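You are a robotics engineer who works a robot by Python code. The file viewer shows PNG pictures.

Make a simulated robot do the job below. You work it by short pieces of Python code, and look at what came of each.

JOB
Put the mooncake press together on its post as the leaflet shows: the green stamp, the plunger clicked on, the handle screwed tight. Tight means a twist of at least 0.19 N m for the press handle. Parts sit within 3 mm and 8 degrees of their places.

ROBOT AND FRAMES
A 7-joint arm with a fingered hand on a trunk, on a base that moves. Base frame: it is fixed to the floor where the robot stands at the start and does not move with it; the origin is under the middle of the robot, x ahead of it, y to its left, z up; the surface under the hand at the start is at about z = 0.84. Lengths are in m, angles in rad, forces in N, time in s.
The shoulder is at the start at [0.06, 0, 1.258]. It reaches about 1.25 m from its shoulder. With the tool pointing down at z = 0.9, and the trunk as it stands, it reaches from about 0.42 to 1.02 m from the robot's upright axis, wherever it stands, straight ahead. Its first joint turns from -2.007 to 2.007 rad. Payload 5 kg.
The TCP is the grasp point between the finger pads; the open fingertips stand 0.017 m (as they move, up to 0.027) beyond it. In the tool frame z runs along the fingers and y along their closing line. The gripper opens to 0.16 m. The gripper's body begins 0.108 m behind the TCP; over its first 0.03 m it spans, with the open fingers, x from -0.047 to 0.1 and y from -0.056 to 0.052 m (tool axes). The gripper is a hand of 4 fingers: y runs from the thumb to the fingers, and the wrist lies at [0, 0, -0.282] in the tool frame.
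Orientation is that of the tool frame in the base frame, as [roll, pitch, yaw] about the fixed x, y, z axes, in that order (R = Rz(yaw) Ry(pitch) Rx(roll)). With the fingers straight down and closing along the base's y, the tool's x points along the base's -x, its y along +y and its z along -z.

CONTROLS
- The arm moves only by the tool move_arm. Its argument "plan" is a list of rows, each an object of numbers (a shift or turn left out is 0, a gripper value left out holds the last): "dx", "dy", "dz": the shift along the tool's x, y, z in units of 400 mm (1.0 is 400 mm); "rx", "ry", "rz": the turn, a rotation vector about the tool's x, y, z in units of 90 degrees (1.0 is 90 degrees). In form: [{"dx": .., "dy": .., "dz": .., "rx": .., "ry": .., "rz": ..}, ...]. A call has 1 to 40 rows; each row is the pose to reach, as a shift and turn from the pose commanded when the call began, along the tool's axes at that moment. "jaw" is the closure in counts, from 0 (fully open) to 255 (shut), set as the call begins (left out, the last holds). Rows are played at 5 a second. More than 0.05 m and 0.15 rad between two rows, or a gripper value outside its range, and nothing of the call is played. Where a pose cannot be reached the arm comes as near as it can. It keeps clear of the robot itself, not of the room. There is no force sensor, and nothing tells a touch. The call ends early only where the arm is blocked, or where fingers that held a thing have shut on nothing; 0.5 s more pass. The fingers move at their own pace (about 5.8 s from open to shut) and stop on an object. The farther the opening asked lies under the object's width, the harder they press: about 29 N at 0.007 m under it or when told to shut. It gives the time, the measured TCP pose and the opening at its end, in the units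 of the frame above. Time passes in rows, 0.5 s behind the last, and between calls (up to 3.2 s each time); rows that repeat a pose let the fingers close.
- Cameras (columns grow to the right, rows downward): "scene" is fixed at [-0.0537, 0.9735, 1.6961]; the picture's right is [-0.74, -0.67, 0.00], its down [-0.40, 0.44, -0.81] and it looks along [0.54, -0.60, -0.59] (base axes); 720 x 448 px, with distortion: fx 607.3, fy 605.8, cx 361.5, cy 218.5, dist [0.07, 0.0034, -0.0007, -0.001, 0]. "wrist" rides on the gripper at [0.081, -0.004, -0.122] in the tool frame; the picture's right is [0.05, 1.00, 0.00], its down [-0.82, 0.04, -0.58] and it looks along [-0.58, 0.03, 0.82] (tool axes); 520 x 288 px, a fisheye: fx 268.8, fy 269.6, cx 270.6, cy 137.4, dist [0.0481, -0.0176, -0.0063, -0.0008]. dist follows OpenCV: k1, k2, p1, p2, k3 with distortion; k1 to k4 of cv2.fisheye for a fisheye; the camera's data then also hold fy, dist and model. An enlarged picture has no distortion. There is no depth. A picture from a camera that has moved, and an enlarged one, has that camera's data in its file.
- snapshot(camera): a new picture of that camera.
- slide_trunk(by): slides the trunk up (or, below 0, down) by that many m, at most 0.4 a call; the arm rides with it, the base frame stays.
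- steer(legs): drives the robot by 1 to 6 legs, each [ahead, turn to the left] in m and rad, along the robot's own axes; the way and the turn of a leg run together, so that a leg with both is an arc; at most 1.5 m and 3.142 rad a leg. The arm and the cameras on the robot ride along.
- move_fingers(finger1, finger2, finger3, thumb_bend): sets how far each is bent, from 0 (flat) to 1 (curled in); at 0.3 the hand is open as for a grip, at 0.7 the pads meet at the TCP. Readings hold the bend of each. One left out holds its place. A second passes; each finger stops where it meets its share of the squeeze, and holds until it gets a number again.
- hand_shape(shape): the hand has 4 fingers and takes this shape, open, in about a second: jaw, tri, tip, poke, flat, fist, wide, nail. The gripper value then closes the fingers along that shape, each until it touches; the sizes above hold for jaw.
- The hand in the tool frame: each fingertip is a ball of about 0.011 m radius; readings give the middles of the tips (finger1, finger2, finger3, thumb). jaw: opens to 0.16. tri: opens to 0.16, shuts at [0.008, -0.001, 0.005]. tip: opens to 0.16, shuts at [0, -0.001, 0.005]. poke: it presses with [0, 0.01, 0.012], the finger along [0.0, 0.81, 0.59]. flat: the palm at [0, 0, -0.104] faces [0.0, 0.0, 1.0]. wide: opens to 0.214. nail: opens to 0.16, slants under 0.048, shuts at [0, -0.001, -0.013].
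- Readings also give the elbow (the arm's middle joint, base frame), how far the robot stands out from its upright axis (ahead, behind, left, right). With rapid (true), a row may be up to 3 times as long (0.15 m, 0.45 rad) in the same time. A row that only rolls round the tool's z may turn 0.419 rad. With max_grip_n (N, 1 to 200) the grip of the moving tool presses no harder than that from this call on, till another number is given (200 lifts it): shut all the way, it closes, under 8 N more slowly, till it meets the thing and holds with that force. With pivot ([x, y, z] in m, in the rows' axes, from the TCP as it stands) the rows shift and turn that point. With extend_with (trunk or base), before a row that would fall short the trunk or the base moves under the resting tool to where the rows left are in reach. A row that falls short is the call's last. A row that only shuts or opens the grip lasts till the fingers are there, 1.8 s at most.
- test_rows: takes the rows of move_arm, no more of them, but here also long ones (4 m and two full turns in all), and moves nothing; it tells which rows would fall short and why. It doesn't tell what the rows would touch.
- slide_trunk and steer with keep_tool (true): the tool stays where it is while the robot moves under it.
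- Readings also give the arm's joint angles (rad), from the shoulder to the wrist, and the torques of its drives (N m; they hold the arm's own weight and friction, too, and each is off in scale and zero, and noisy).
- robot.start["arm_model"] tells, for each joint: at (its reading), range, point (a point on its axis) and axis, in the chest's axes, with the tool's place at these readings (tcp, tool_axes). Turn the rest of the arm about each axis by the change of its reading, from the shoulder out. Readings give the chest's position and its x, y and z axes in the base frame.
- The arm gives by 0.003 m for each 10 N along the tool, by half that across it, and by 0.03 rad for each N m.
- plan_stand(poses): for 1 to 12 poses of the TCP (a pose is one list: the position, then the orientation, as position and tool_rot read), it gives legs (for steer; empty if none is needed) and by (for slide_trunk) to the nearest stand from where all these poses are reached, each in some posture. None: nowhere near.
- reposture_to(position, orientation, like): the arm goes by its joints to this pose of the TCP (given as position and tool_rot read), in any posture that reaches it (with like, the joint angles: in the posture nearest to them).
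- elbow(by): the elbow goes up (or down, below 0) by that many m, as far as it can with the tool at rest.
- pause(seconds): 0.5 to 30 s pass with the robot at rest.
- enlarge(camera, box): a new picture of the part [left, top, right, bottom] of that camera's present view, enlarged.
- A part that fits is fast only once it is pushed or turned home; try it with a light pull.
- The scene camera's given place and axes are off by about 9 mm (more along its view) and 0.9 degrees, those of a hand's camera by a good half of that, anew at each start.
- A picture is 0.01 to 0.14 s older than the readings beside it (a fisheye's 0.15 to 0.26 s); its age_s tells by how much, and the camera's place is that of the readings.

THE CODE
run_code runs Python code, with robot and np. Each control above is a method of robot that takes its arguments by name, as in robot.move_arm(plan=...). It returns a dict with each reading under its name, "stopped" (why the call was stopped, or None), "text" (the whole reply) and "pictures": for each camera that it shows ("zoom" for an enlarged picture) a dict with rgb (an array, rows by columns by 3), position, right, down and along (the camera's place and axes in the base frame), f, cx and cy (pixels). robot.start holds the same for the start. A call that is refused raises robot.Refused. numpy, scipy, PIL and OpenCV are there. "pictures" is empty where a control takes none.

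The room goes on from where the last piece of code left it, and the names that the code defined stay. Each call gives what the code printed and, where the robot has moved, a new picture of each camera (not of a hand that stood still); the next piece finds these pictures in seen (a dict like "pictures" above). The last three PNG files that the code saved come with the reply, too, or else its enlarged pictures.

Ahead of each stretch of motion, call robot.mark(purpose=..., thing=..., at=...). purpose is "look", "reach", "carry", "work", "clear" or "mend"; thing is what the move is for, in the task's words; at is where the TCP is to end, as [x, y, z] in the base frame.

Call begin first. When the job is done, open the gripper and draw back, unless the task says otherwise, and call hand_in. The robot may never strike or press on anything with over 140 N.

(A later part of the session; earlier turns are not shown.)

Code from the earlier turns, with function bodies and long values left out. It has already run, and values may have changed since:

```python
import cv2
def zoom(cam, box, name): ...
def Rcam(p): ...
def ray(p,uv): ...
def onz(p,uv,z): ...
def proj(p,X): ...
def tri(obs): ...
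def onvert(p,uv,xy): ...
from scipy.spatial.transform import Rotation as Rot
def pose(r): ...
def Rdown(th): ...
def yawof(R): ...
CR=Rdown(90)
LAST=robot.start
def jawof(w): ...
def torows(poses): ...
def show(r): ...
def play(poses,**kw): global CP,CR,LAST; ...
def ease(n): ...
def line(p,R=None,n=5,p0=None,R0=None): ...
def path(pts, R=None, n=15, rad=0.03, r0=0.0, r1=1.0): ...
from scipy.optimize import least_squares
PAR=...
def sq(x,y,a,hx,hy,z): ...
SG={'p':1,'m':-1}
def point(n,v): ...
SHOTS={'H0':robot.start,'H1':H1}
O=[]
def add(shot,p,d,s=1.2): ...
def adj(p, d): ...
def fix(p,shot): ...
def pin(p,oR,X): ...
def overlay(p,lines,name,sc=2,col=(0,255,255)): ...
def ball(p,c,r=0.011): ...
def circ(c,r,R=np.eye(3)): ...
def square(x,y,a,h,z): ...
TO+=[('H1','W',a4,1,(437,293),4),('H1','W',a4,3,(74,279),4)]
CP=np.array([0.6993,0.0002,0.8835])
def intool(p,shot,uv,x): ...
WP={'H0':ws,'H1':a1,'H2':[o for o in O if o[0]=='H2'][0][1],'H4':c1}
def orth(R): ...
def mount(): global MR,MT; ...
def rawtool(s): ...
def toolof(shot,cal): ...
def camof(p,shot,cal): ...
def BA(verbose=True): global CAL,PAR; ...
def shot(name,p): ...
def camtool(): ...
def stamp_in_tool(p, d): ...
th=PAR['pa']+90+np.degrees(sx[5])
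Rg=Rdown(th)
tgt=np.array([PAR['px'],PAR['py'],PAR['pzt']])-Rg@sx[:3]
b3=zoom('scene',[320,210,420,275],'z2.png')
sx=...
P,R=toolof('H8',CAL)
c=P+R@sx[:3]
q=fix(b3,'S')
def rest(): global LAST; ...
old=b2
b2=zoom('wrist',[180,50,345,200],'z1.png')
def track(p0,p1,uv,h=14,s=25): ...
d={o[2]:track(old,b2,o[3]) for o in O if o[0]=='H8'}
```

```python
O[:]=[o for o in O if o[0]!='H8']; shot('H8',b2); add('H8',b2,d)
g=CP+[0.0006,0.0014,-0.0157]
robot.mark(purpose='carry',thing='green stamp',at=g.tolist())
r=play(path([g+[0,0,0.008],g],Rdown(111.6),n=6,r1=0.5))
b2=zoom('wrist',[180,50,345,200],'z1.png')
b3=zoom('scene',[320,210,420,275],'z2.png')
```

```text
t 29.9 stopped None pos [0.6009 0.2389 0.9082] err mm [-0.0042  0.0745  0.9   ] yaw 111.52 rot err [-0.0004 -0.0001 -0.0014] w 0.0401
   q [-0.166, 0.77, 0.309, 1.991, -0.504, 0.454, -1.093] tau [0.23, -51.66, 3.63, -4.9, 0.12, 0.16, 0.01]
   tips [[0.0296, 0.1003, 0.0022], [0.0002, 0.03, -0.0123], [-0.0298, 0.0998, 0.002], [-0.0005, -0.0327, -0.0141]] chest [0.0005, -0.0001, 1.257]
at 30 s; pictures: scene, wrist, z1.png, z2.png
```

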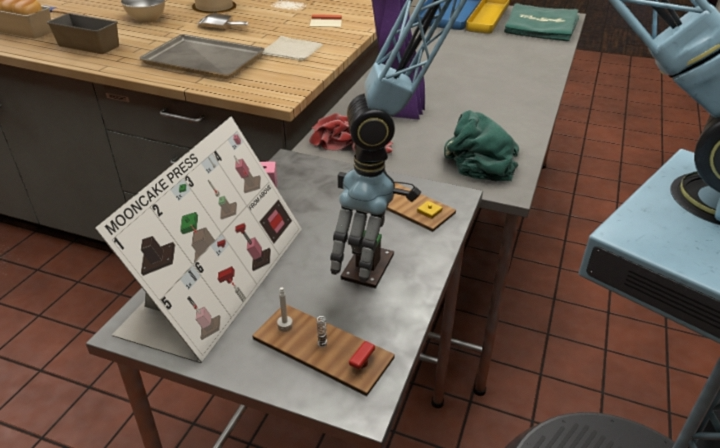

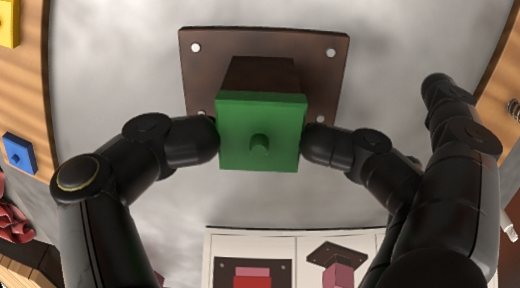

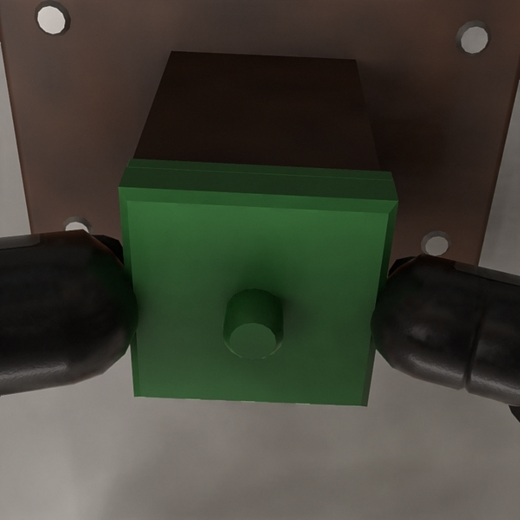

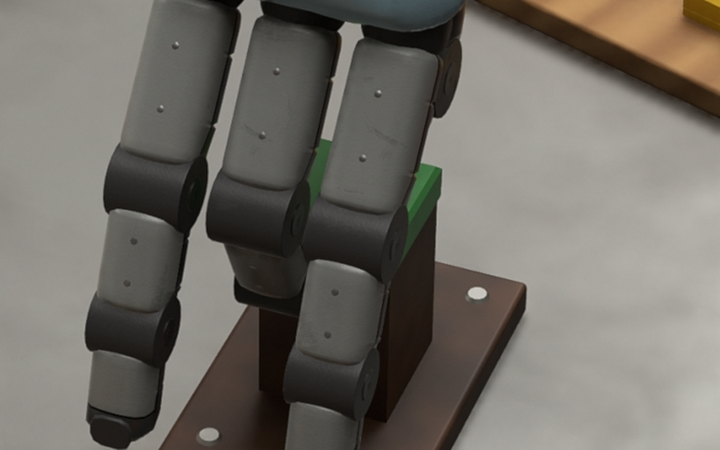

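```python
shot('H9',b2); add('H9',b2,dict(pb_mm=(172,51),pb_mp=(356,60),sc_mm=(51,20),sc_mp=(475,39),sc_pp=(437,245)))
q=fix(b3,'S');overlay(q,[square(PAR['px'],PAR['py'],PAR['pa'],PAR['gh'],PAR['pzt']+h) for h in (0,0.0101)],'z3.png')
robot.mark(purpose='clear',thing='green stamp',at=(CP+[0,0,0.05]).tolist())
r=play([(CP,CR)]*3+line(CP+[0,0,0.05],n=5),jaw=jawof(0.054),max_grip_n=30)
b2=zoom('wrist',[190,20,340,150],'z1.png')
b3=zoom('scene',[320,210,420,275],'z2.png')
```

```text
t 32.7 stopped None pos [0.6014 0.2405 0.9578] err mm [0.4958 1.6745 0.5   ] yaw 111.41 rot err [ 0.0007  0.0024 -0.0034] w 0.0536
   q [-0.122, 0.689, 0.365, 2.002, -0.466, 0.531, -1.127] tau [1.15, -49.96, 4.29, -5.76, 0.19, 0.2, -0.15]
   tips [[0.0306, 0.1255, -0.0152], [0.0, 0.038, -0.0064], [-0.0294, 0.1251, -0.0159], [0.0003, -0.039, -0.009]] chest [0.0005, -0.0001, 1.2569]
at 33 s; pictures: scene, wrist, z3.png, z1.png, z2.png
```

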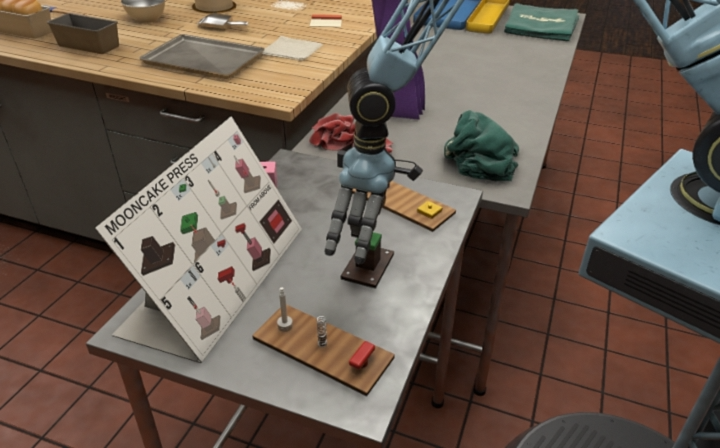

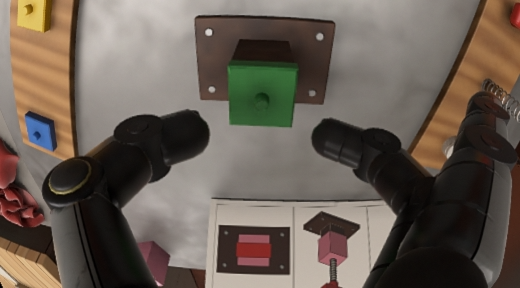

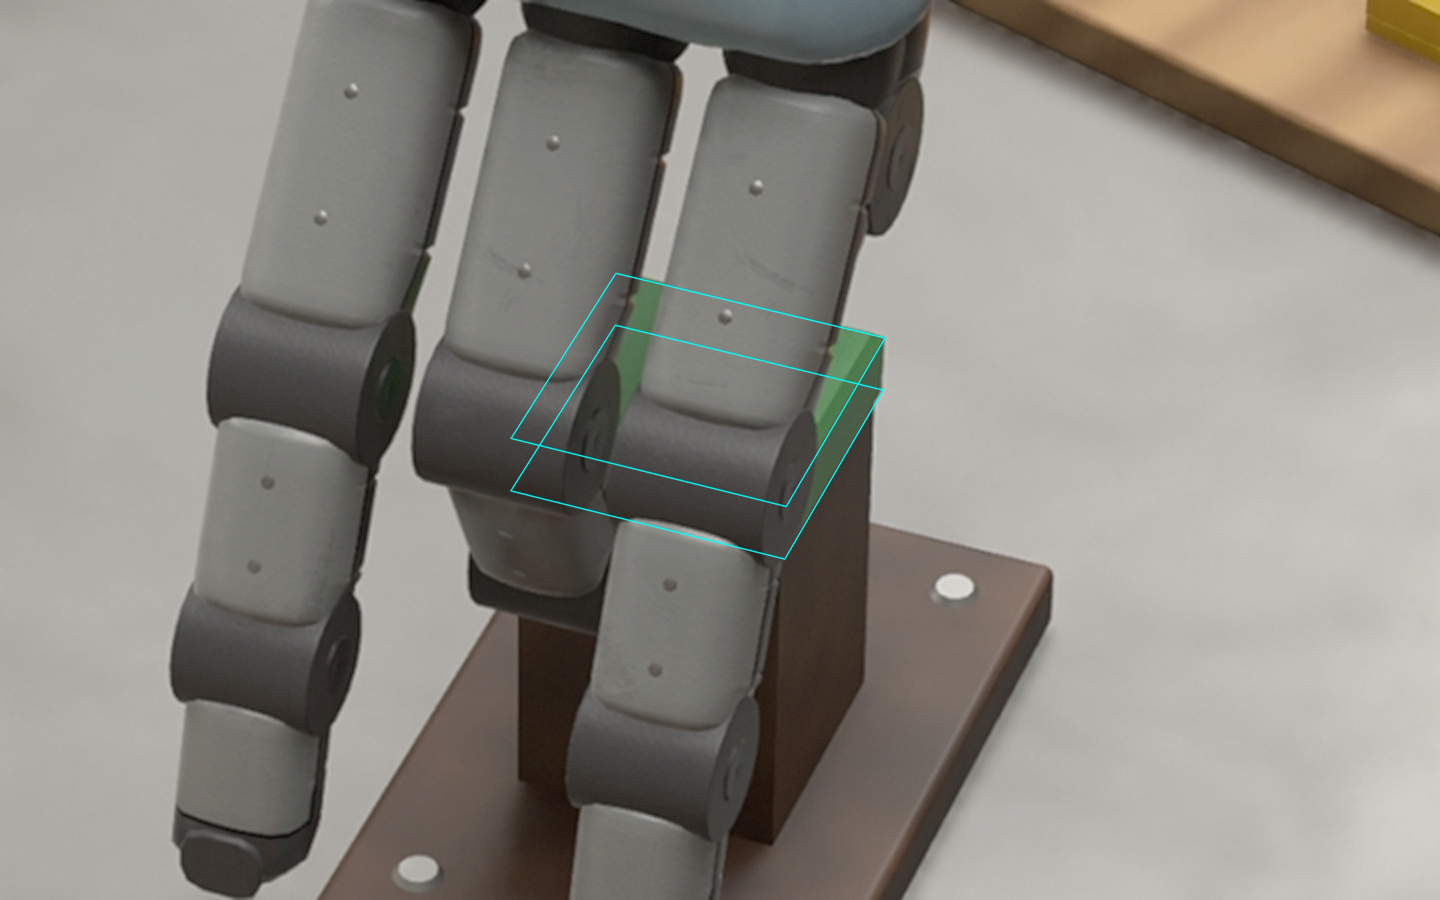

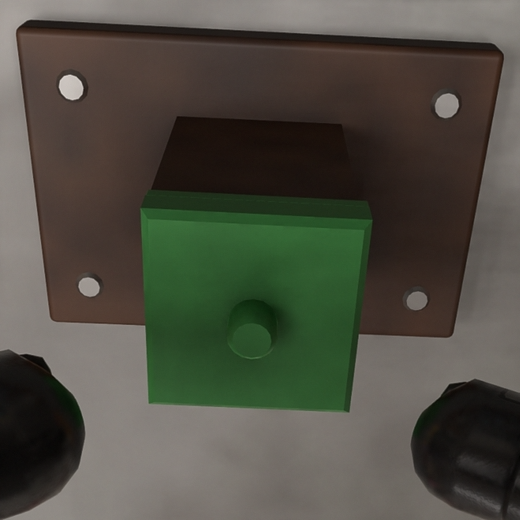

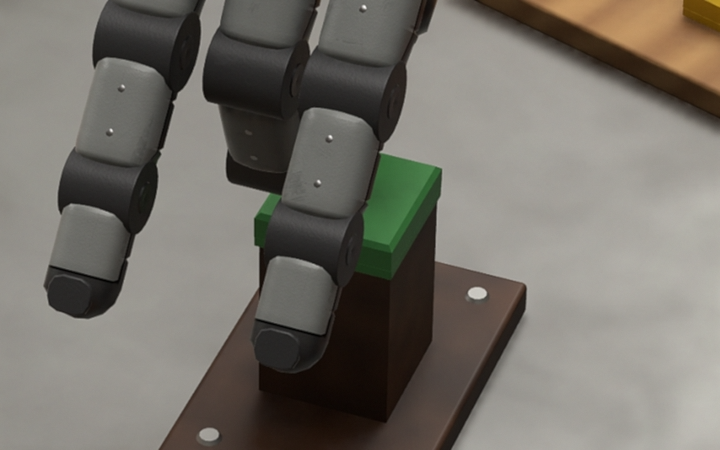

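```python
shot('H10',b2); add('H10',b2,dict(pb_mm=(177,117),pb_mp=(342,124),sc_mm=(71,87),sc_mp=(447,105),sc_pp=(417,301),sc_pm=(89,287)))
_point=point
def point(n,v):
    k,_,s=n.partition('_')
    if k in('ne','nb'): return sq(v['nx'],v['ny'],v['na'],SG[s[0]]*v['gh'],SG[s[1]]*v['gh'],v['nz']+(v['gze']-v['gzb'] if k=='ne' else 0))
    if n=='nk': return np.array([v['nx'],v['ny'],v['nz']+v['gzk']-v['gzb']])
    return _point(n,v)
PAR.update(nx=PAR['px'],ny=PAR['py'],na=PAR['pa'],nz=PAR['pzt'])
add('H10',b2,dict(nk=(252,340),ne_mm=(141,208),ne_mp=(372,220),ne_pp=(350,412),ne_pm=(148,403),nb_mm=(147,190),nb_mp=(367,201)))
add('S',b3,dict(ne_mm=(442,168),ne_mp=(391,252),nb_mp=(391,279),ne_pp=(254,218),nb_pp=(254,245)),1.5)
BA()
def Rg_(th,a=-3): return Rdown(th)@Rot.from_rotvec([np.radians(a),0,0]).as_matrix()
PINCH=np.array([0,-0.0003,-0.0128])
Rg=Rg_(97)
g=np.array([PAR['lx'],PAR['ly'],0.913])-Rg@PINCH
robot.mark(purpose='reach',thing='plunger',at=g.tolist())
r=play(path([CP+[0,0.03,0.03],[g[0],g[1],0.99],g],Rg,n=16,rad=0.035,r1=0.7)+[(g,Rg)],jaw=jawof(0.03))
b2=zoom('wrist',[175,40,355,230],'z1.png')
b3=zoom('scene',[235,270,340,340],'z2.png')
```

```text
rms 0.6744073698259399
px=0.6011(0.0008)  py=0.2377(0.0006)  pa=21.5531(0.1342)  ph=0.0210(0.0001)  pzt=0.9096(0.0008)  pzb=0.8519(0.0008)  sa=0.0270(0.0001)  sb=0.0472(0.0001)  sz=0.8529(0.0008)  gx=0.7007(0.0008)  gy=-0.0009(0.0007)  ga=2.7289(0.1802)  bx=0.7807(0.0008)  by=0.0027(0.0007)  ba=2.6238(0.1948)  yx=0.6200(0.0008)  yy=-0.0047(0.0007)  gh=0.0220(0.0001)  gze=0.8617(0.0007)  gzb=0.8514(0.0007)  gzk=0.8700(0.0007)  kx=0.9999(0.0013)  ky=0.1851(0.0010)  ka=45.7949(0.3409)  kh=0.0260(0.0002)  kzt=0.9013(0.0010)  tz=0.8397(0.0012)  lx=0.5908(0.0011)  ly=0.4837(0.0010)  lzd=0.8659(0.0011)  lzt=0.9505(0.0012)  nx=0.6011(0.0008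)  ny=0.2382(0.0007)  na=21.2160(0.2324)  nz=0.9102(0.0008)
S [-0.0051  0.0002 -0.0175 -0.0016  0.0013 -0.0096] [0.0026 0.0025 0.0031 0.0018 0.0018 0.0018]
W [ 0.0044  0.0003 -0.0003 -0.0014  0.0019  0.0035] [0.0006 0.0006 0.0008 0.0017 0.0019 0.0018]
H0 [ 0.0003  0.0003  0.0001 -0.0002 -0.0003  0.0003] 
H1 [ 0.0007  0.0008  0.0017  0.0017 -0.0005  0.0001] 
H2 [ 0.0004 -0.0012  0.0012 -0.0002 -0.0007 -0.    ] 
H4 [-0.0008 -0.0007 -0.001  -0.0003  0.0009 -0.0007] 
H5 [ 0.0014  0.0001  0.0024  0.0002 -0.0014  0.    ] 
H6 [-0.0005  0.0002 -0.0007  0.      0.0002  0.    ] 
H7 [-0.0008  0.0012 -0.0026 -0.0003  0.0022  0.0006] 
H8 [-0.0005 -0.0003 -0.0002 -0.0004 -0.0001 -0.0008] 
H9 [ 0.0003  0.0001  0.0006  0.0005 -0.0001 -0.0008] 
H10 [-0.0005 -0.0005 -0.0018 -0.0004 -0.0007  0.0002] 
big H2 kg [ 0.1265 -2.6221]
tips [-0.5446  0.6386  0.5399 -0.0102 -0.2015 -0.9789  0.6154 -0.6179  0.2739 -0.001  -0.2488 -0.4068  0.879   0.9027]
t 36.3 stopped None pos [0.5924 0.4855 0.9006] err mm [1.7358 0.8294 0.3668] yaw 97.48 rot err [-0.0037 -0.0005  0.0084] w 0.0298
   q [-0.503, 0.918, 0.314, 1.653, -0.374, 0.599, -0.695] tau [-0.46, -62.9, 3.93, -7.15, 0.09, -0.06, -0.09]
   tips [[0.0306, 0.1255, -0.0152], [-0.0001, 0.0269, -0.012], [-0.0294, 0.1251, -0.0159], [0.0, -0.028, -0.0137]] chest [0.0006, 0.0001, 1.257]
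at 36 s; pictures: scene, wrist, z1.png, z2.png
```

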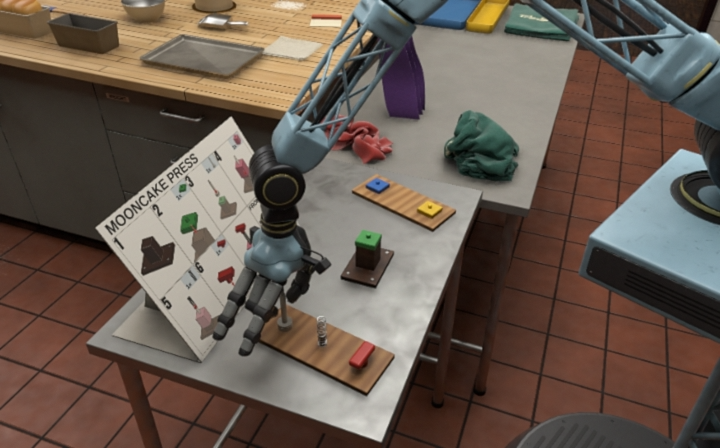

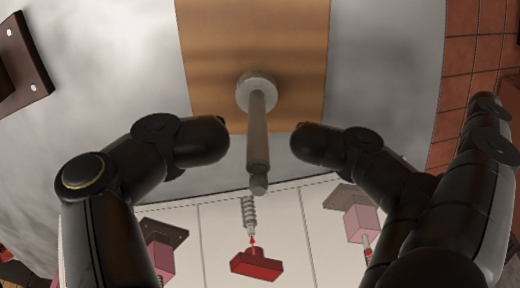

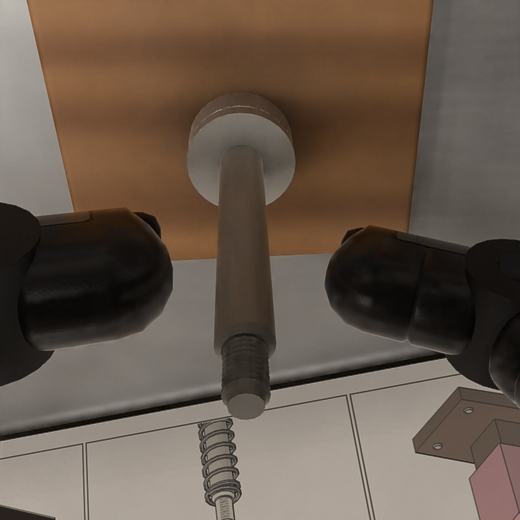

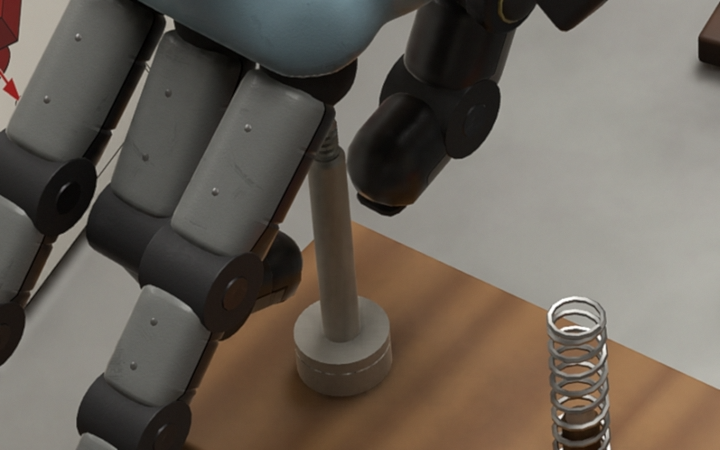

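```python
shot('H11',b2); add('H11',b2,dict(ldisc=(241.5,161),ltop=(246,405.5)))
add('S',b3,dict(ldisc=(341.5,330.5)),1.5)
TO.append(('H11','S',b3,3,(393,165),3))
BA()
P,R=toolof('H11',CAL);T=P+np.array(LAST['fingertips'])@R.T
c=np.array([PAR['lx'],PAR['ly'],0.913]); print('rod in tool',R.T@(c-P),'to go',c-(P+R@PINCH),'tool-cmd',P-CP)
L=[circ([c[0],c[1],z],r_) for z,r_ in ((PAR['lzd'],0.014),(0.8515,0.014),(0.9355,0.0055),(PAR['lzt'],0.003),(0.913,0.0055))]
q=fix(b2,'H11');overlay(q,[ball(q,T[1]),ball(q,T[3],0.013)]+L,'z1.png')
q=fix(b3,'S');overlay(q,[ball(q,T[1]),ball(q,T[3],0.013)]+L,'z2.png')
st=zoom('scene',[335,220,405,265],'z3.png')
q=fix(st,'S');overlay(q,[square(PAR['px'],PAR['py'],PAR['pa'],PAR['gh'],PAR['pzt']+h) for h in (0,0.0103)]+[circ(point('nk',PAR),0.0035)],'z3.png')
```

```text
rms 0.6838559170814581
px=0.6013(0.0007)  py=0.2377(0.0006)  pa=21.6366(0.1188)  ph=0.0210(0.0001)  pzt=0.9099(0.0007)  pzb=0.8522(0.0008)  sa=0.0270(0.0001)  sb=0.0472(0.0001)  sz=0.8532(0.0007)  gx=0.7012(0.0007)  gy=-0.0007(0.0006)  ga=2.8142(0.1693)  bx=0.7812(0.0008)  by=0.0031(0.0007)  ba=2.7261(0.1838)  yx=0.6206(0.0008)  yy=-0.0046(0.0007)  gh=0.0220(0.0001)  gze=0.8620(0.0007)  gzb=0.8517(0.0007)  gzk=0.8703(0.0007)  kx=0.9999(0.0011)  ky=0.1856(0.0009)  ka=45.8935(0.3345)  kh=0.0259(0.0002)  kzt=0.9016(0.0009)  tz=0.8400(0.0011)  lx=0.5906(0.0009)  ly=0.4835(0.0007)  lzd=0.8658(0.0009)  lzt=0.9502(0.0009)  nx=0.6013(0.0007)  ny=0.2383(0.0006)  na=21.3129(0.2232)  nz=0.9105(0.0008)
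S [-0.0043  0.001  -0.016  -0.0009  0.0004 -0.0106] [0.0023 0.0023 0.0025 0.0017 0.0017 0.0016]
W [ 0.0045  0.0011 -0.0002 -0.0009  0.0019  0.0019] [0.0006 0.0005 0.0008 0.0017 0.0017 0.0016]
H0 [ 0.0004  0.0006  0.     -0.0003 -0.0003  0.0004] 
H1 [ 0.0008  0.0009  0.0017  0.0018 -0.0003  0.0002] 
H2 [ 0.0004 -0.0012  0.0012 -0.0002 -0.0007 -0.0001] 
H4 [-0.0008 -0.0007 -0.001  -0.0003  0.0009 -0.0007] 
H5 [ 0.0014  0.0001  0.0024  0.0002 -0.0014  0.    ] 
H6 [-0.0005  0.0002 -0.0007  0.0001  0.0002 -0.    ] 
H7 [-0.0008  0.0012 -0.0026 -0.0003  0.0022  0.0006] 
H8 [-0.0007 -0.0006 -0.0003 -0.0002 -0.     -0.0008] 
H9 [ 0.0001 -0.0002  0.0004  0.0004 -0.     -0.0008] 
H10 [-0.0007 -0.0008 -0.002  -0.0004 -0.0007  0.0003] 
H11 [ 0.0003  0.0005  0.0004 -0.0002 -0.0002 -0.0002] 
big H2 kg [ 0.09   -2.6292]
tips [-0.2649  0.762   0.6682  0.0513  0.1051 -0.7797  0.786  -0.4968  0.4407  0.0994 -0.4878 -0.9158  0.6749  0.2413 -1.6389 -1.4849]
rod in tool [ 0.0011 -0.002  -0.012 ] to go [-0.0008 -0.0018 -0.0009] tool-cmd [0.0007 0.0015 0.0009]
at 36 s; pictures: z1.png, z2.png, z3.png
```

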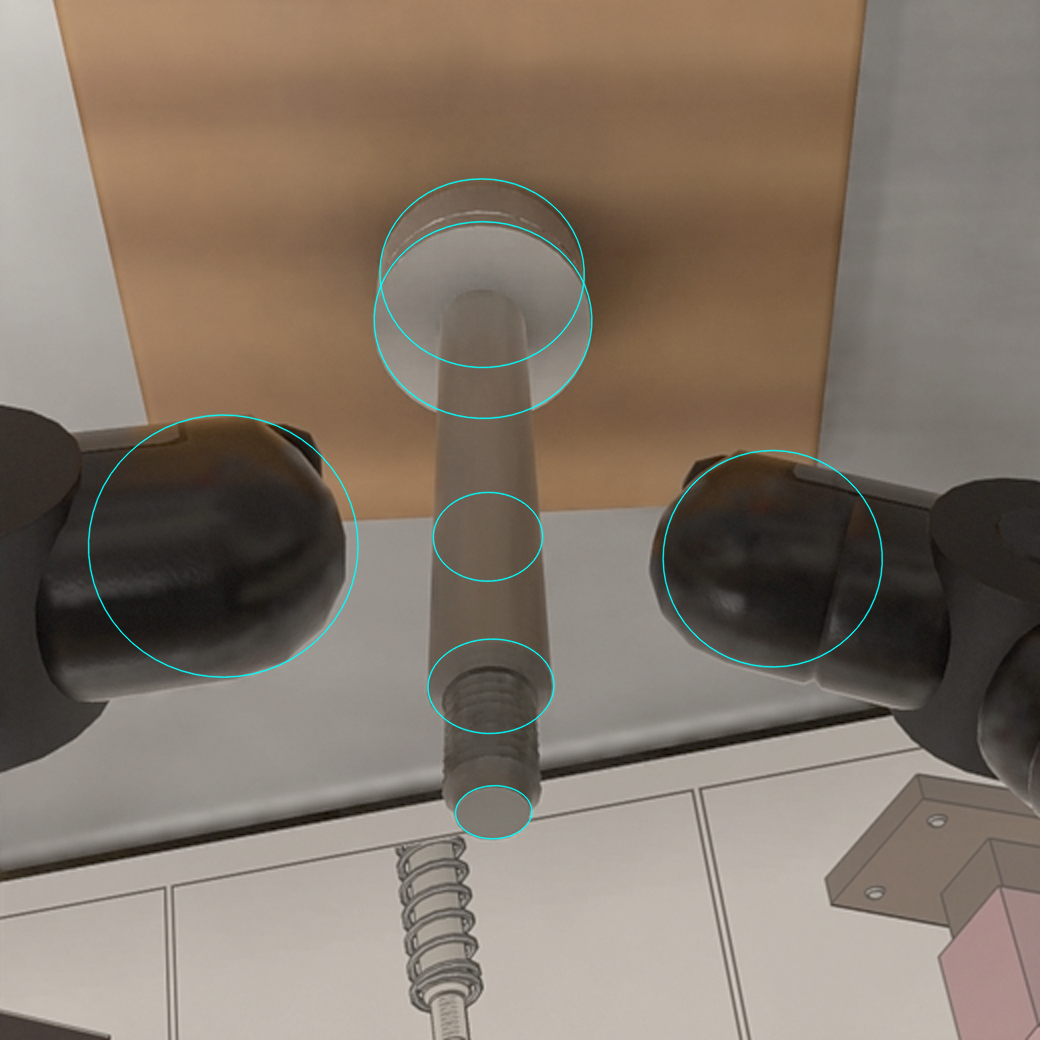

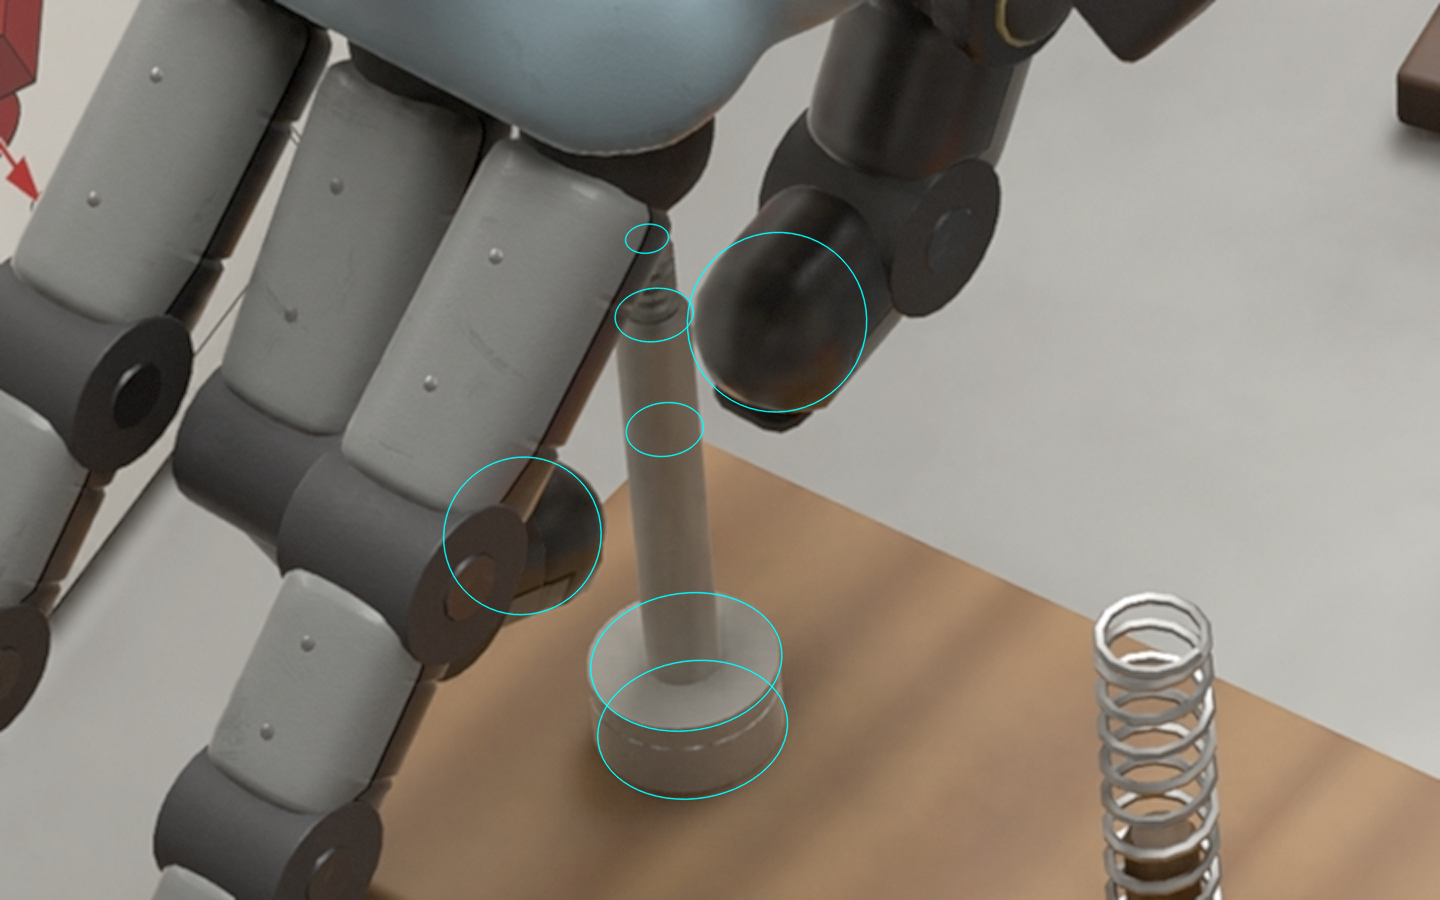

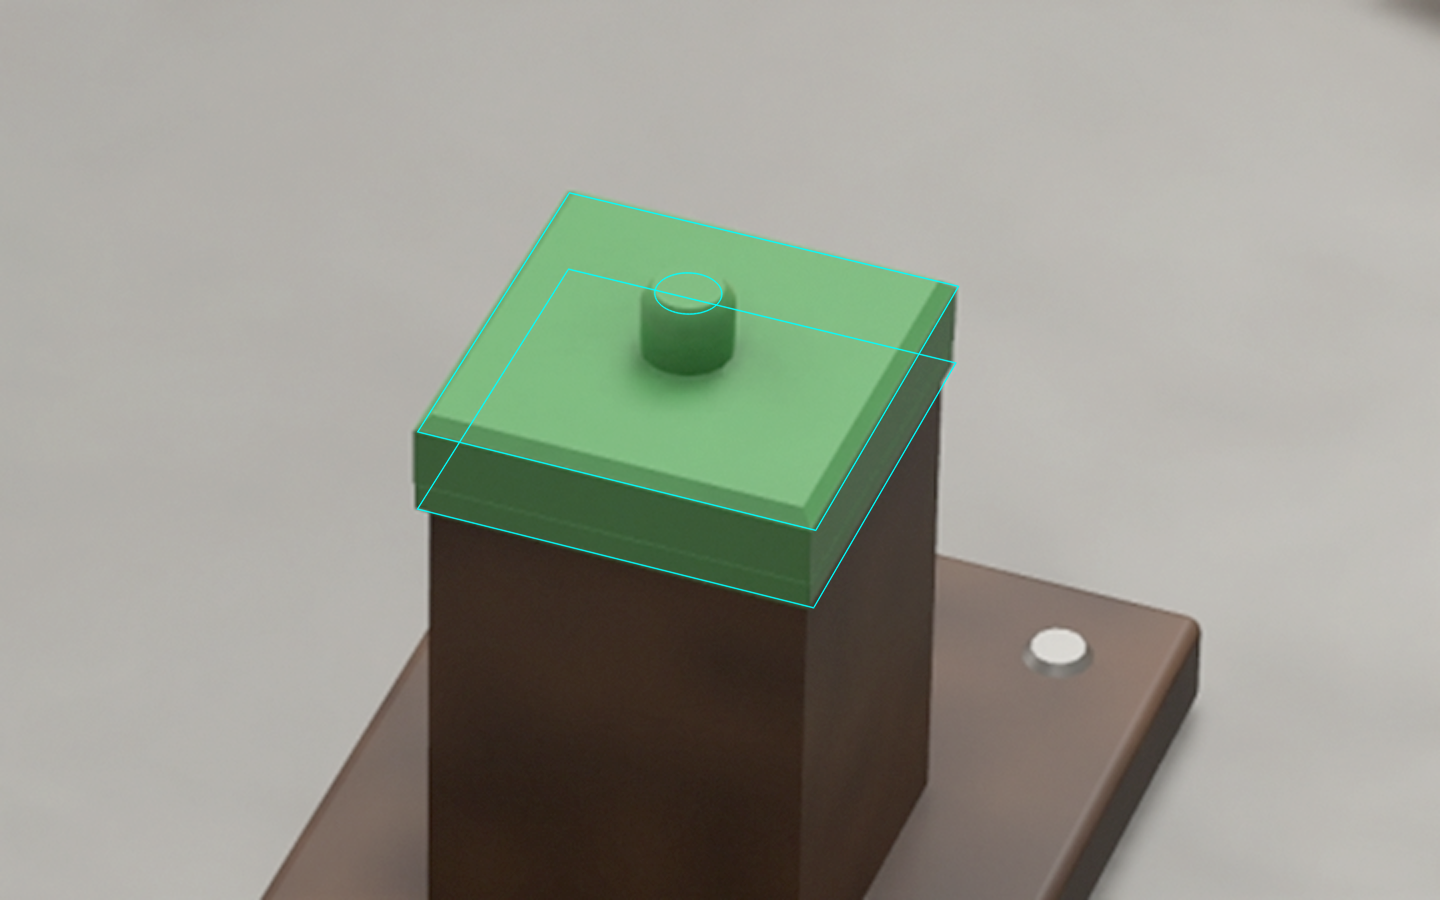

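```python
add('S',st,dict(nk=(344,144.5),ne_pm=(285,95.5),ne_mm=(478.5,143),ne_mp=(405.5,265),ne_pp=(206.5,215.5)),1.5)
g=CP+[-0.0008,-0.0013,0]
robot.mark(purpose='reach',thing='plunger',at=g.tolist())
r=play([(g,CR)]*6,jaw=255,max_grip_n=30)
b2=zoom('wrist',[175,40,355,230],'z1.png')
b3=zoom('scene',[235,270,340,340],'z2.png')
```

```text
t 37.9 stopped None pos [0.5899 0.484  0.8996] err mm [ 0.0358  0.6294 -0.6332] yaw 97.38 rot err [-0.0024 -0.0033  0.0064] w 0.0067
   q [-0.503, 0.915, 0.314, 1.658, -0.374, 0.595, -0.695] tau [1.32, -61.44, 5.26, -6.99, 0.03, 0.11, -0.11]
   tips [[0.0296, 0.1185, -0.0099], [0.0002, 0.011, -0.0128], [-0.03, 0.1189, -0.0103], [0.0, -0.0163, -0.0147]] chest [0.0005, 0.0001, 1.2569]
at 38 s; pictures: scene, wrist, z1.png, z2.png
```

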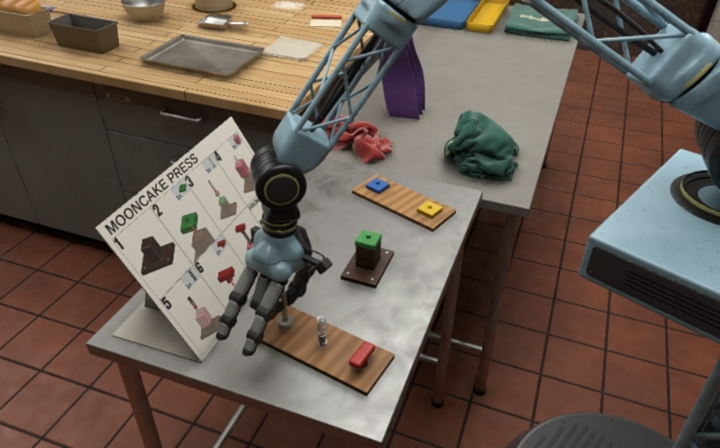

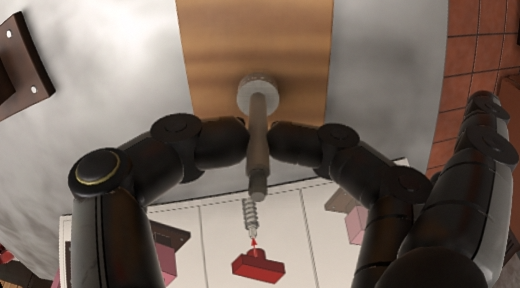

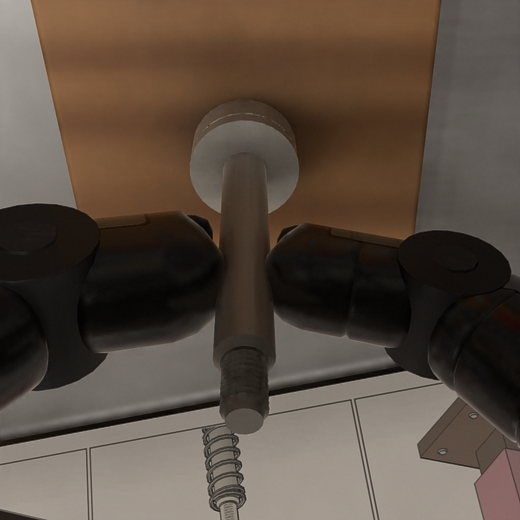

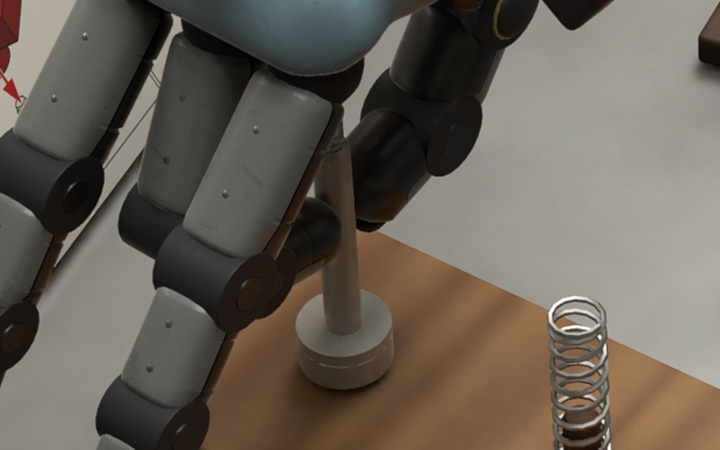

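```python
shot('H12',b2)
P,R=toolof('H12',CAL); qw=fix(b2,'H12'); qs=fix(b3,'S')
D,e=tri([(qw,(244.5,168.5)),(qs,(344.5,323))]);print(D,e)
def onsphere(q,uv,c,L,far=False):
    d=ray(q,uv)[0];o=q['position']-c;b=o@d;s=np.sqrt(b*b-o@o+L*L);return q['position']+d*(-b+(s if far else -s))
Tp=onsphere(qw,(243,420),D,0.0844);ax=(Tp-D)/0.0844;print(Tp,ax)
Dt=R.T@(D-P);at=R.T@ax;Bt=Dt-0.0143*at;print(Bt,at)
SHOTS.pop('H12');WP.pop('H12')
def upright(R,a):
    w=R@a;v=np.cross(w,[0,0,1]);return Rot.from_rotvec(v/np.linalg.norm(v)*np.arcsin(np.linalg.norm(v))).as_matrix()@R
Rg=upright(Rg_(93),at)
KN=point('nk',PAR)
tgt=KN+[0,0,0.009]-Rg@Bt;print(tgt,Rg)
robot.mark(purpose='carry',thing='plunger',at=tgt.tolist())
r=play(path([[CP[0],CP[1],1.015],[tgt[0],tgt[1],1.015],tgt],Rg,n=18,rad=0.05,r0=0.1,r1=0.85)+[(tgt,Rg)])
b2=zoom('wrist',[175,40,355,230],'z1.png')
b3=zoom('scene',[320,185,420,255],'z2.png')
```

```text
[0.5903 0.4822 0.8675] [np.float64(0.6), np.float64(0.6)]
[0.5897 0.4805 0.9519] [-0.0077 -0.0204  0.9998]
[-0.0003 -0.0037  0.0471] [ 0.0079  0.0311 -0.9995]
[0.6013 0.2405 0.9853] [[-0.9986 -0.052  -0.0095]
 [-0.0523  0.9982  0.0306]
 [ 0.0079  0.0311 -0.9995]]
t 41.8 stopped None pos [0.6013 0.2407 0.9847] err mm [ 0.0398  0.1894 -0.5999] yaw 93.11 rot err [-0.0066  0.0018  0.0024] w 0.0045
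   q [-0.145, 0.635, 0.323, 2.0, -0.314, 0.552, -0.948] tau [-0.07, -50.8, 3.65, -6.49, 0.0, 0.1, -0.04]
   tips [[0.0301, 0.0944, 0.0047], [0.0002, 0.0116, -0.0119], [-0.0302, 0.0982, 0.0035], [0.0, -0.0163, -0.0147]] chest [0.0005, -0.0001, 1.257]
at 42 s; pictures: scene, wrist, z1.png, z2.png
```

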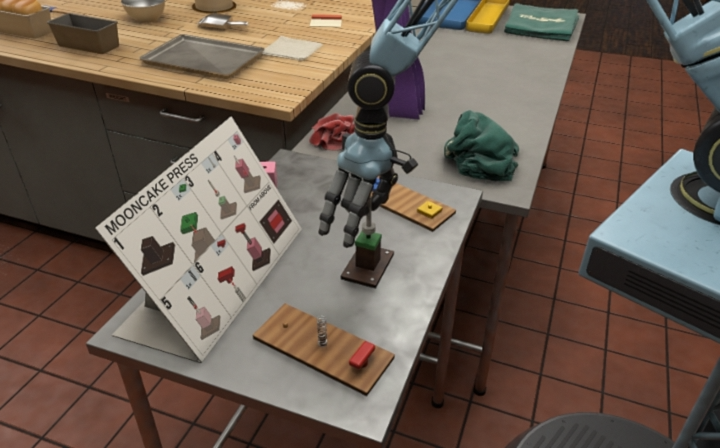

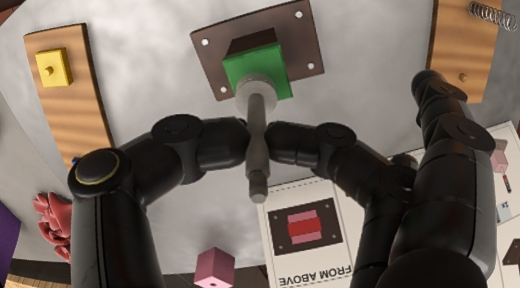

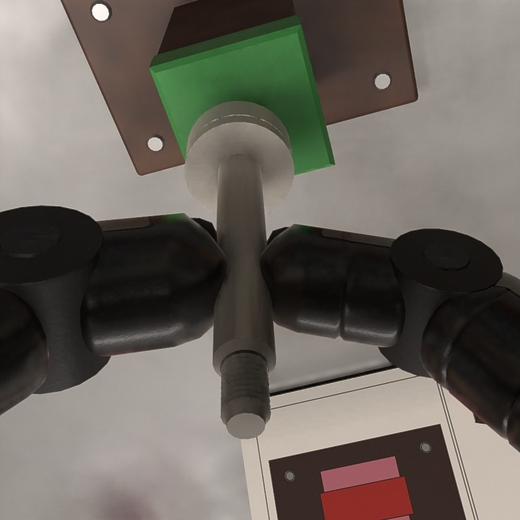

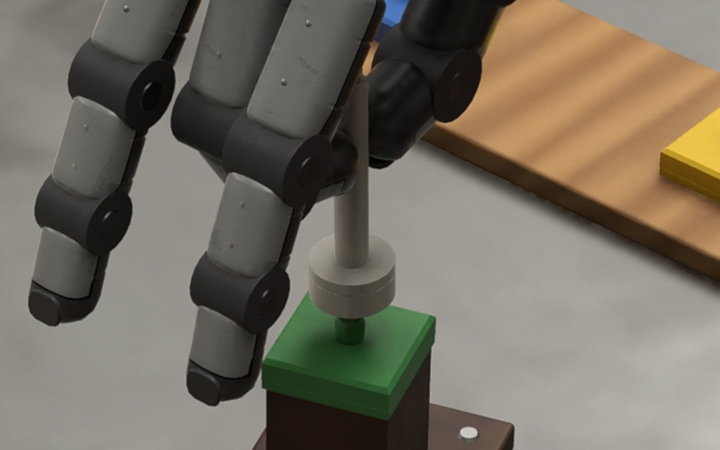

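```python
shot('H13',b2); add('H13',b2,dict(sc_mm=(100,12),sc_pm=(155,144),sc_pp=(382,81),ne_mm=(149.5,67),ne_mp=(301,24),ne_pp=(335,165)))
e1=zoom('wrist',[205,35,305,125],'z1.png'); e2=zoom('scene',[335,200,405,255],'z2.png'); e3=zoom('wrist',[180,235,250,288],'z3.png')
BA(False)
P,R=toolof('H13',CAL); qw=fix(b2,'H13'); qs=fix(b3,'S')
D,e=tri([(qw,(239.5,170.5)),(qs,(352,260))]);print(D,e)
Tp=onsphere(qw,(246,426),D,0.0844);ax=(Tp-D)/0.0844;print(Tp,ax,'bottom-knob',D-0.0143*ax-point('nk',PAR),'tool-cmd',P-CP)
def axR(a): return Rot.align_vectors([a],[[0,0,1]])[0].as_matrix()
def plunger(D,ax): return [circ(D+ax*h,r_,axR(ax)) for h,r_ in ((0,0.014),(-0.0143,0.014),(0,0.0055),(0.025,0.0055),(0.0697,0.0055),(0.0844,0.003))]
L=plunger(D,ax)+[square(PAR['nx'],PAR['ny'],PAR['na'],PAR['gh'],PAR['nz']+0.0103),circ(point('nk',PAR)-[0,0,0.007],0.0048)]
overlay(fix(e1,'H13'),L,'z1.png');overlay(fix(e2,'S'),L,'z2.png')
```

```text
[0.6022 0.2367 0.9517] [np.float64(0.2), np.float64(0.2)]
[0.6045 0.2393 1.0361] [0.0267 0.0302 0.9992] bottom-knob [ 0.0007 -0.002   0.0083] tool-cmd [0.0006 0.     0.0004]
at 42 s; pictures: z3.png, z1.png, z2.png
```

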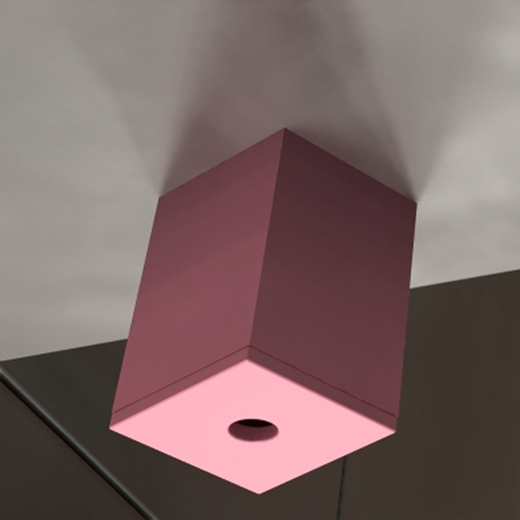

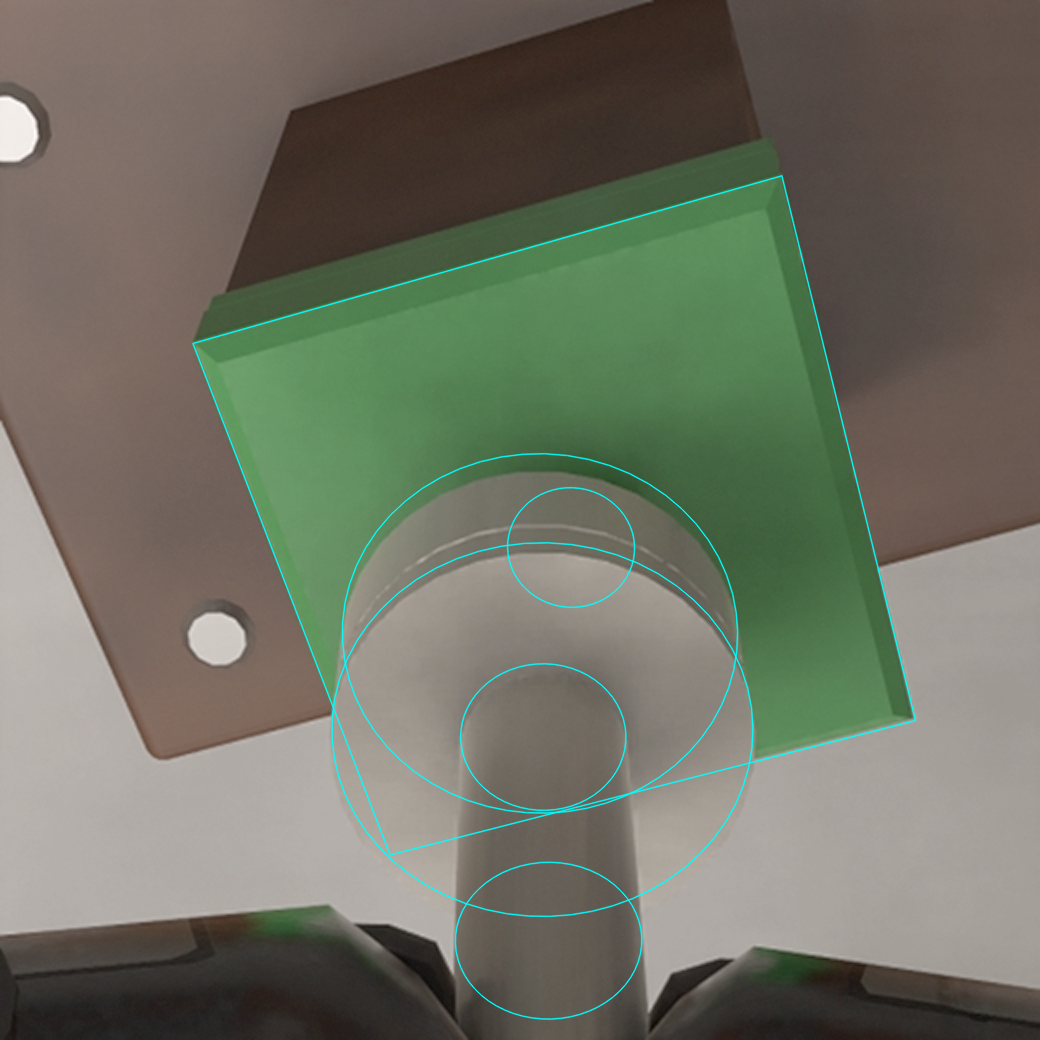

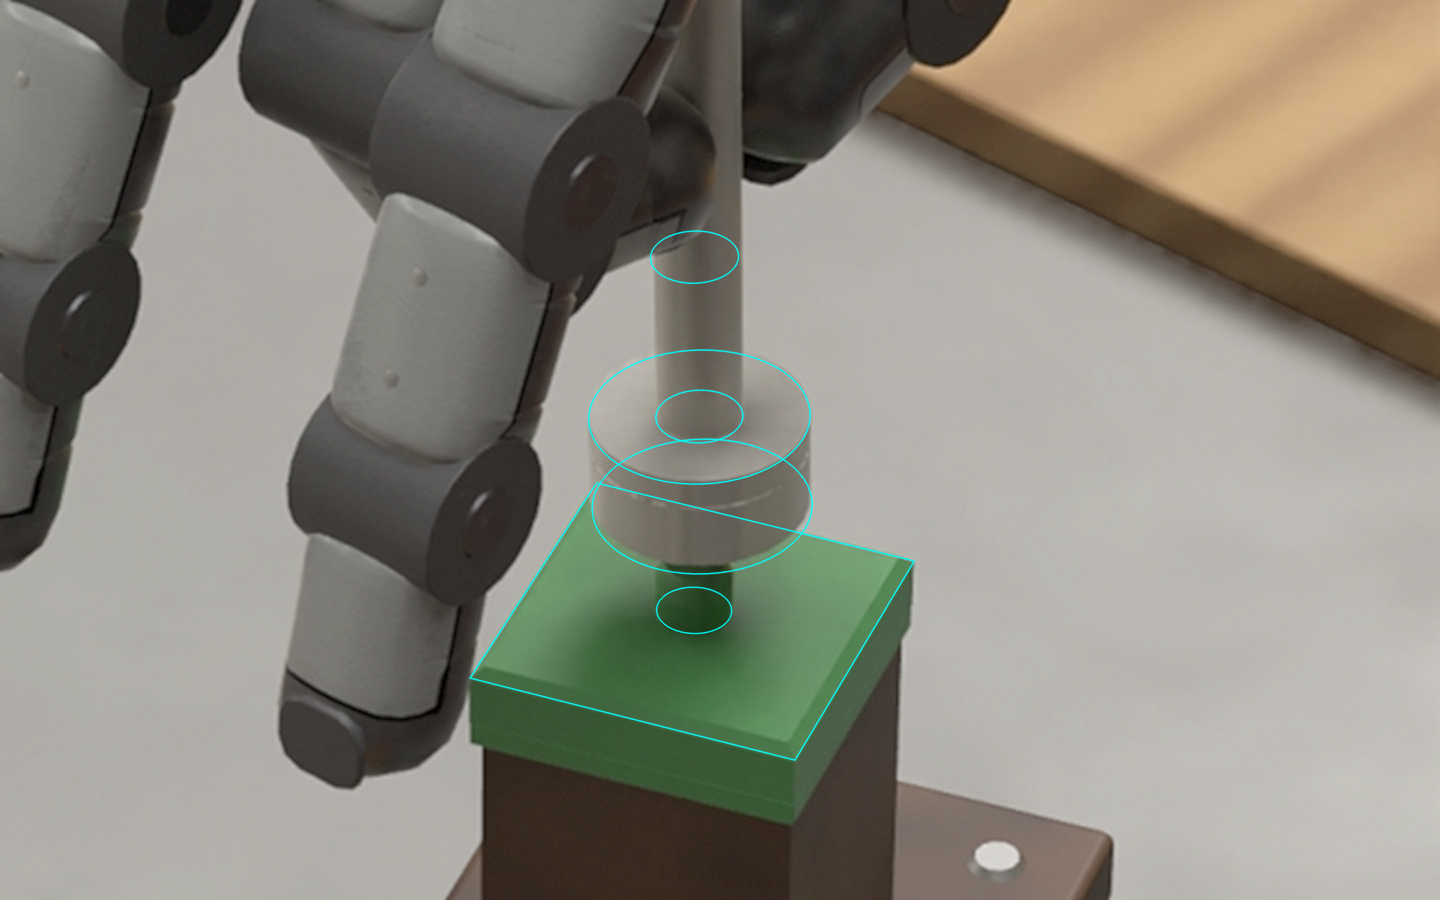

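```python
add('H13',e3,dict(k0_mp=(285,128),k0_mm=(160,198),k0_pp=(417,204),kt_mp=(248,358),kt_mm=(109,429),kt_pp=(396,433),kt_pm=(260,494),khole=(253,430)),2)
def fitrev(obs,c0,prior=None):
    # body of revolution; obs: ('c',cam,uv,h,r) on a circle, ('e',cam,uv,r) on a cylinder's outline, ('p',cam,uv,h) on the axis; residuals in mm
    def res(x):
        c=x[:3];a=np.r_[x[3:5],1];a/=np.linalg.norm(a);out=[];Q=axR(a)
        for o in obs:
            q=o[1];d=ray(q,o[2])[0];w=q['position']
            if o[0]=='p':
                v=c+a*o[3]-w;v=v-d*(v@d);out+=[v@q['right'],v@q['down']]
            elif o[0]=='e':
                n=np.cross(d,a);out.append(abs((c-w)@n)/np.linalg.norm(n)-o[3])
            else:
                cc=c+a*o[3];X=w+d*((cc-w)@a)/(d@a);u=X-cc;ru=np.linalg.norm(u);u/=ru;n=np.cross(d,np.cross(a,u));n/=np.linalg.norm(n)
                out.append((ru-o[4])*abs(n@u))
        out=list(1000*np.array(out))
        if prior: out+=list(x[3:5]/prior*0.15)
        return np.array(out)
    f=least_squares(res,np.r_[c0,0,0],x_scale=[.001]*3+[.02]*2);a=np.r_[f.x[3:],1];print('res',np.round(f.fun,2))
    return f.x[:3],a/np.linalg.norm(a)
w1=fix(e1,'H13');s2=fix(e2,'S')
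h=lambda x,y:((x+.5)/2-.5,(y+.5)/2-.5)
obs=[('c',w1,h(541,552),0,.014),('c',w1,h(333,738),0,.014),('c',w1,h(752,738),0,.014),('c',w1,h(538,471),-.013,.014),('e',w1,h(454,1000),.0055),('e',w1,h(645,1000),.0055),
('c',s2,h(698,482),0,.014),('e',s2,h(589,440),.014),('e',s2,h(811,440),.014),('c',s2,h(699,567),-.013,.014),('e',s2,h(655,280),.0055),('e',s2,h(742,280),.0055),('e',s2,h(741,20),.0055),
('p',qw,(246,426),.085)]
D,ax=fitrev(obs,D);print(D,ax,'bottom-knob',D-0.013*ax-point('nk',PAR))
def plunger(D,ax): return [circ(D+ax*h,r_,axR(ax)) for h,r_ in ((0,0.014),(-0.013,0.014),(0,0.0055),(0.025,0.0055),(0.055,0.0055),(0.07,0.0055),(0.085,0.003))]
L=plunger(D,ax)
overlay(w1,L,'z1.png');overlay(s2,L,'z2.png');overlay(qw,L,'z3.png')
```

```text
res [-0.48 -0.13 -0.05 -0.3  -0.11 -0.07  0.06 -0.11  0.21  0.55 -0.23  0.11  0.19 -0.09 -0.25]
[0.6023 0.2367 0.9522] [0.0071 0.0274 0.9996] bottom-knob [ 0.0011 -0.0019  0.0101]
at 42 s; pictures: z1.png, z2.png, z3.png
```

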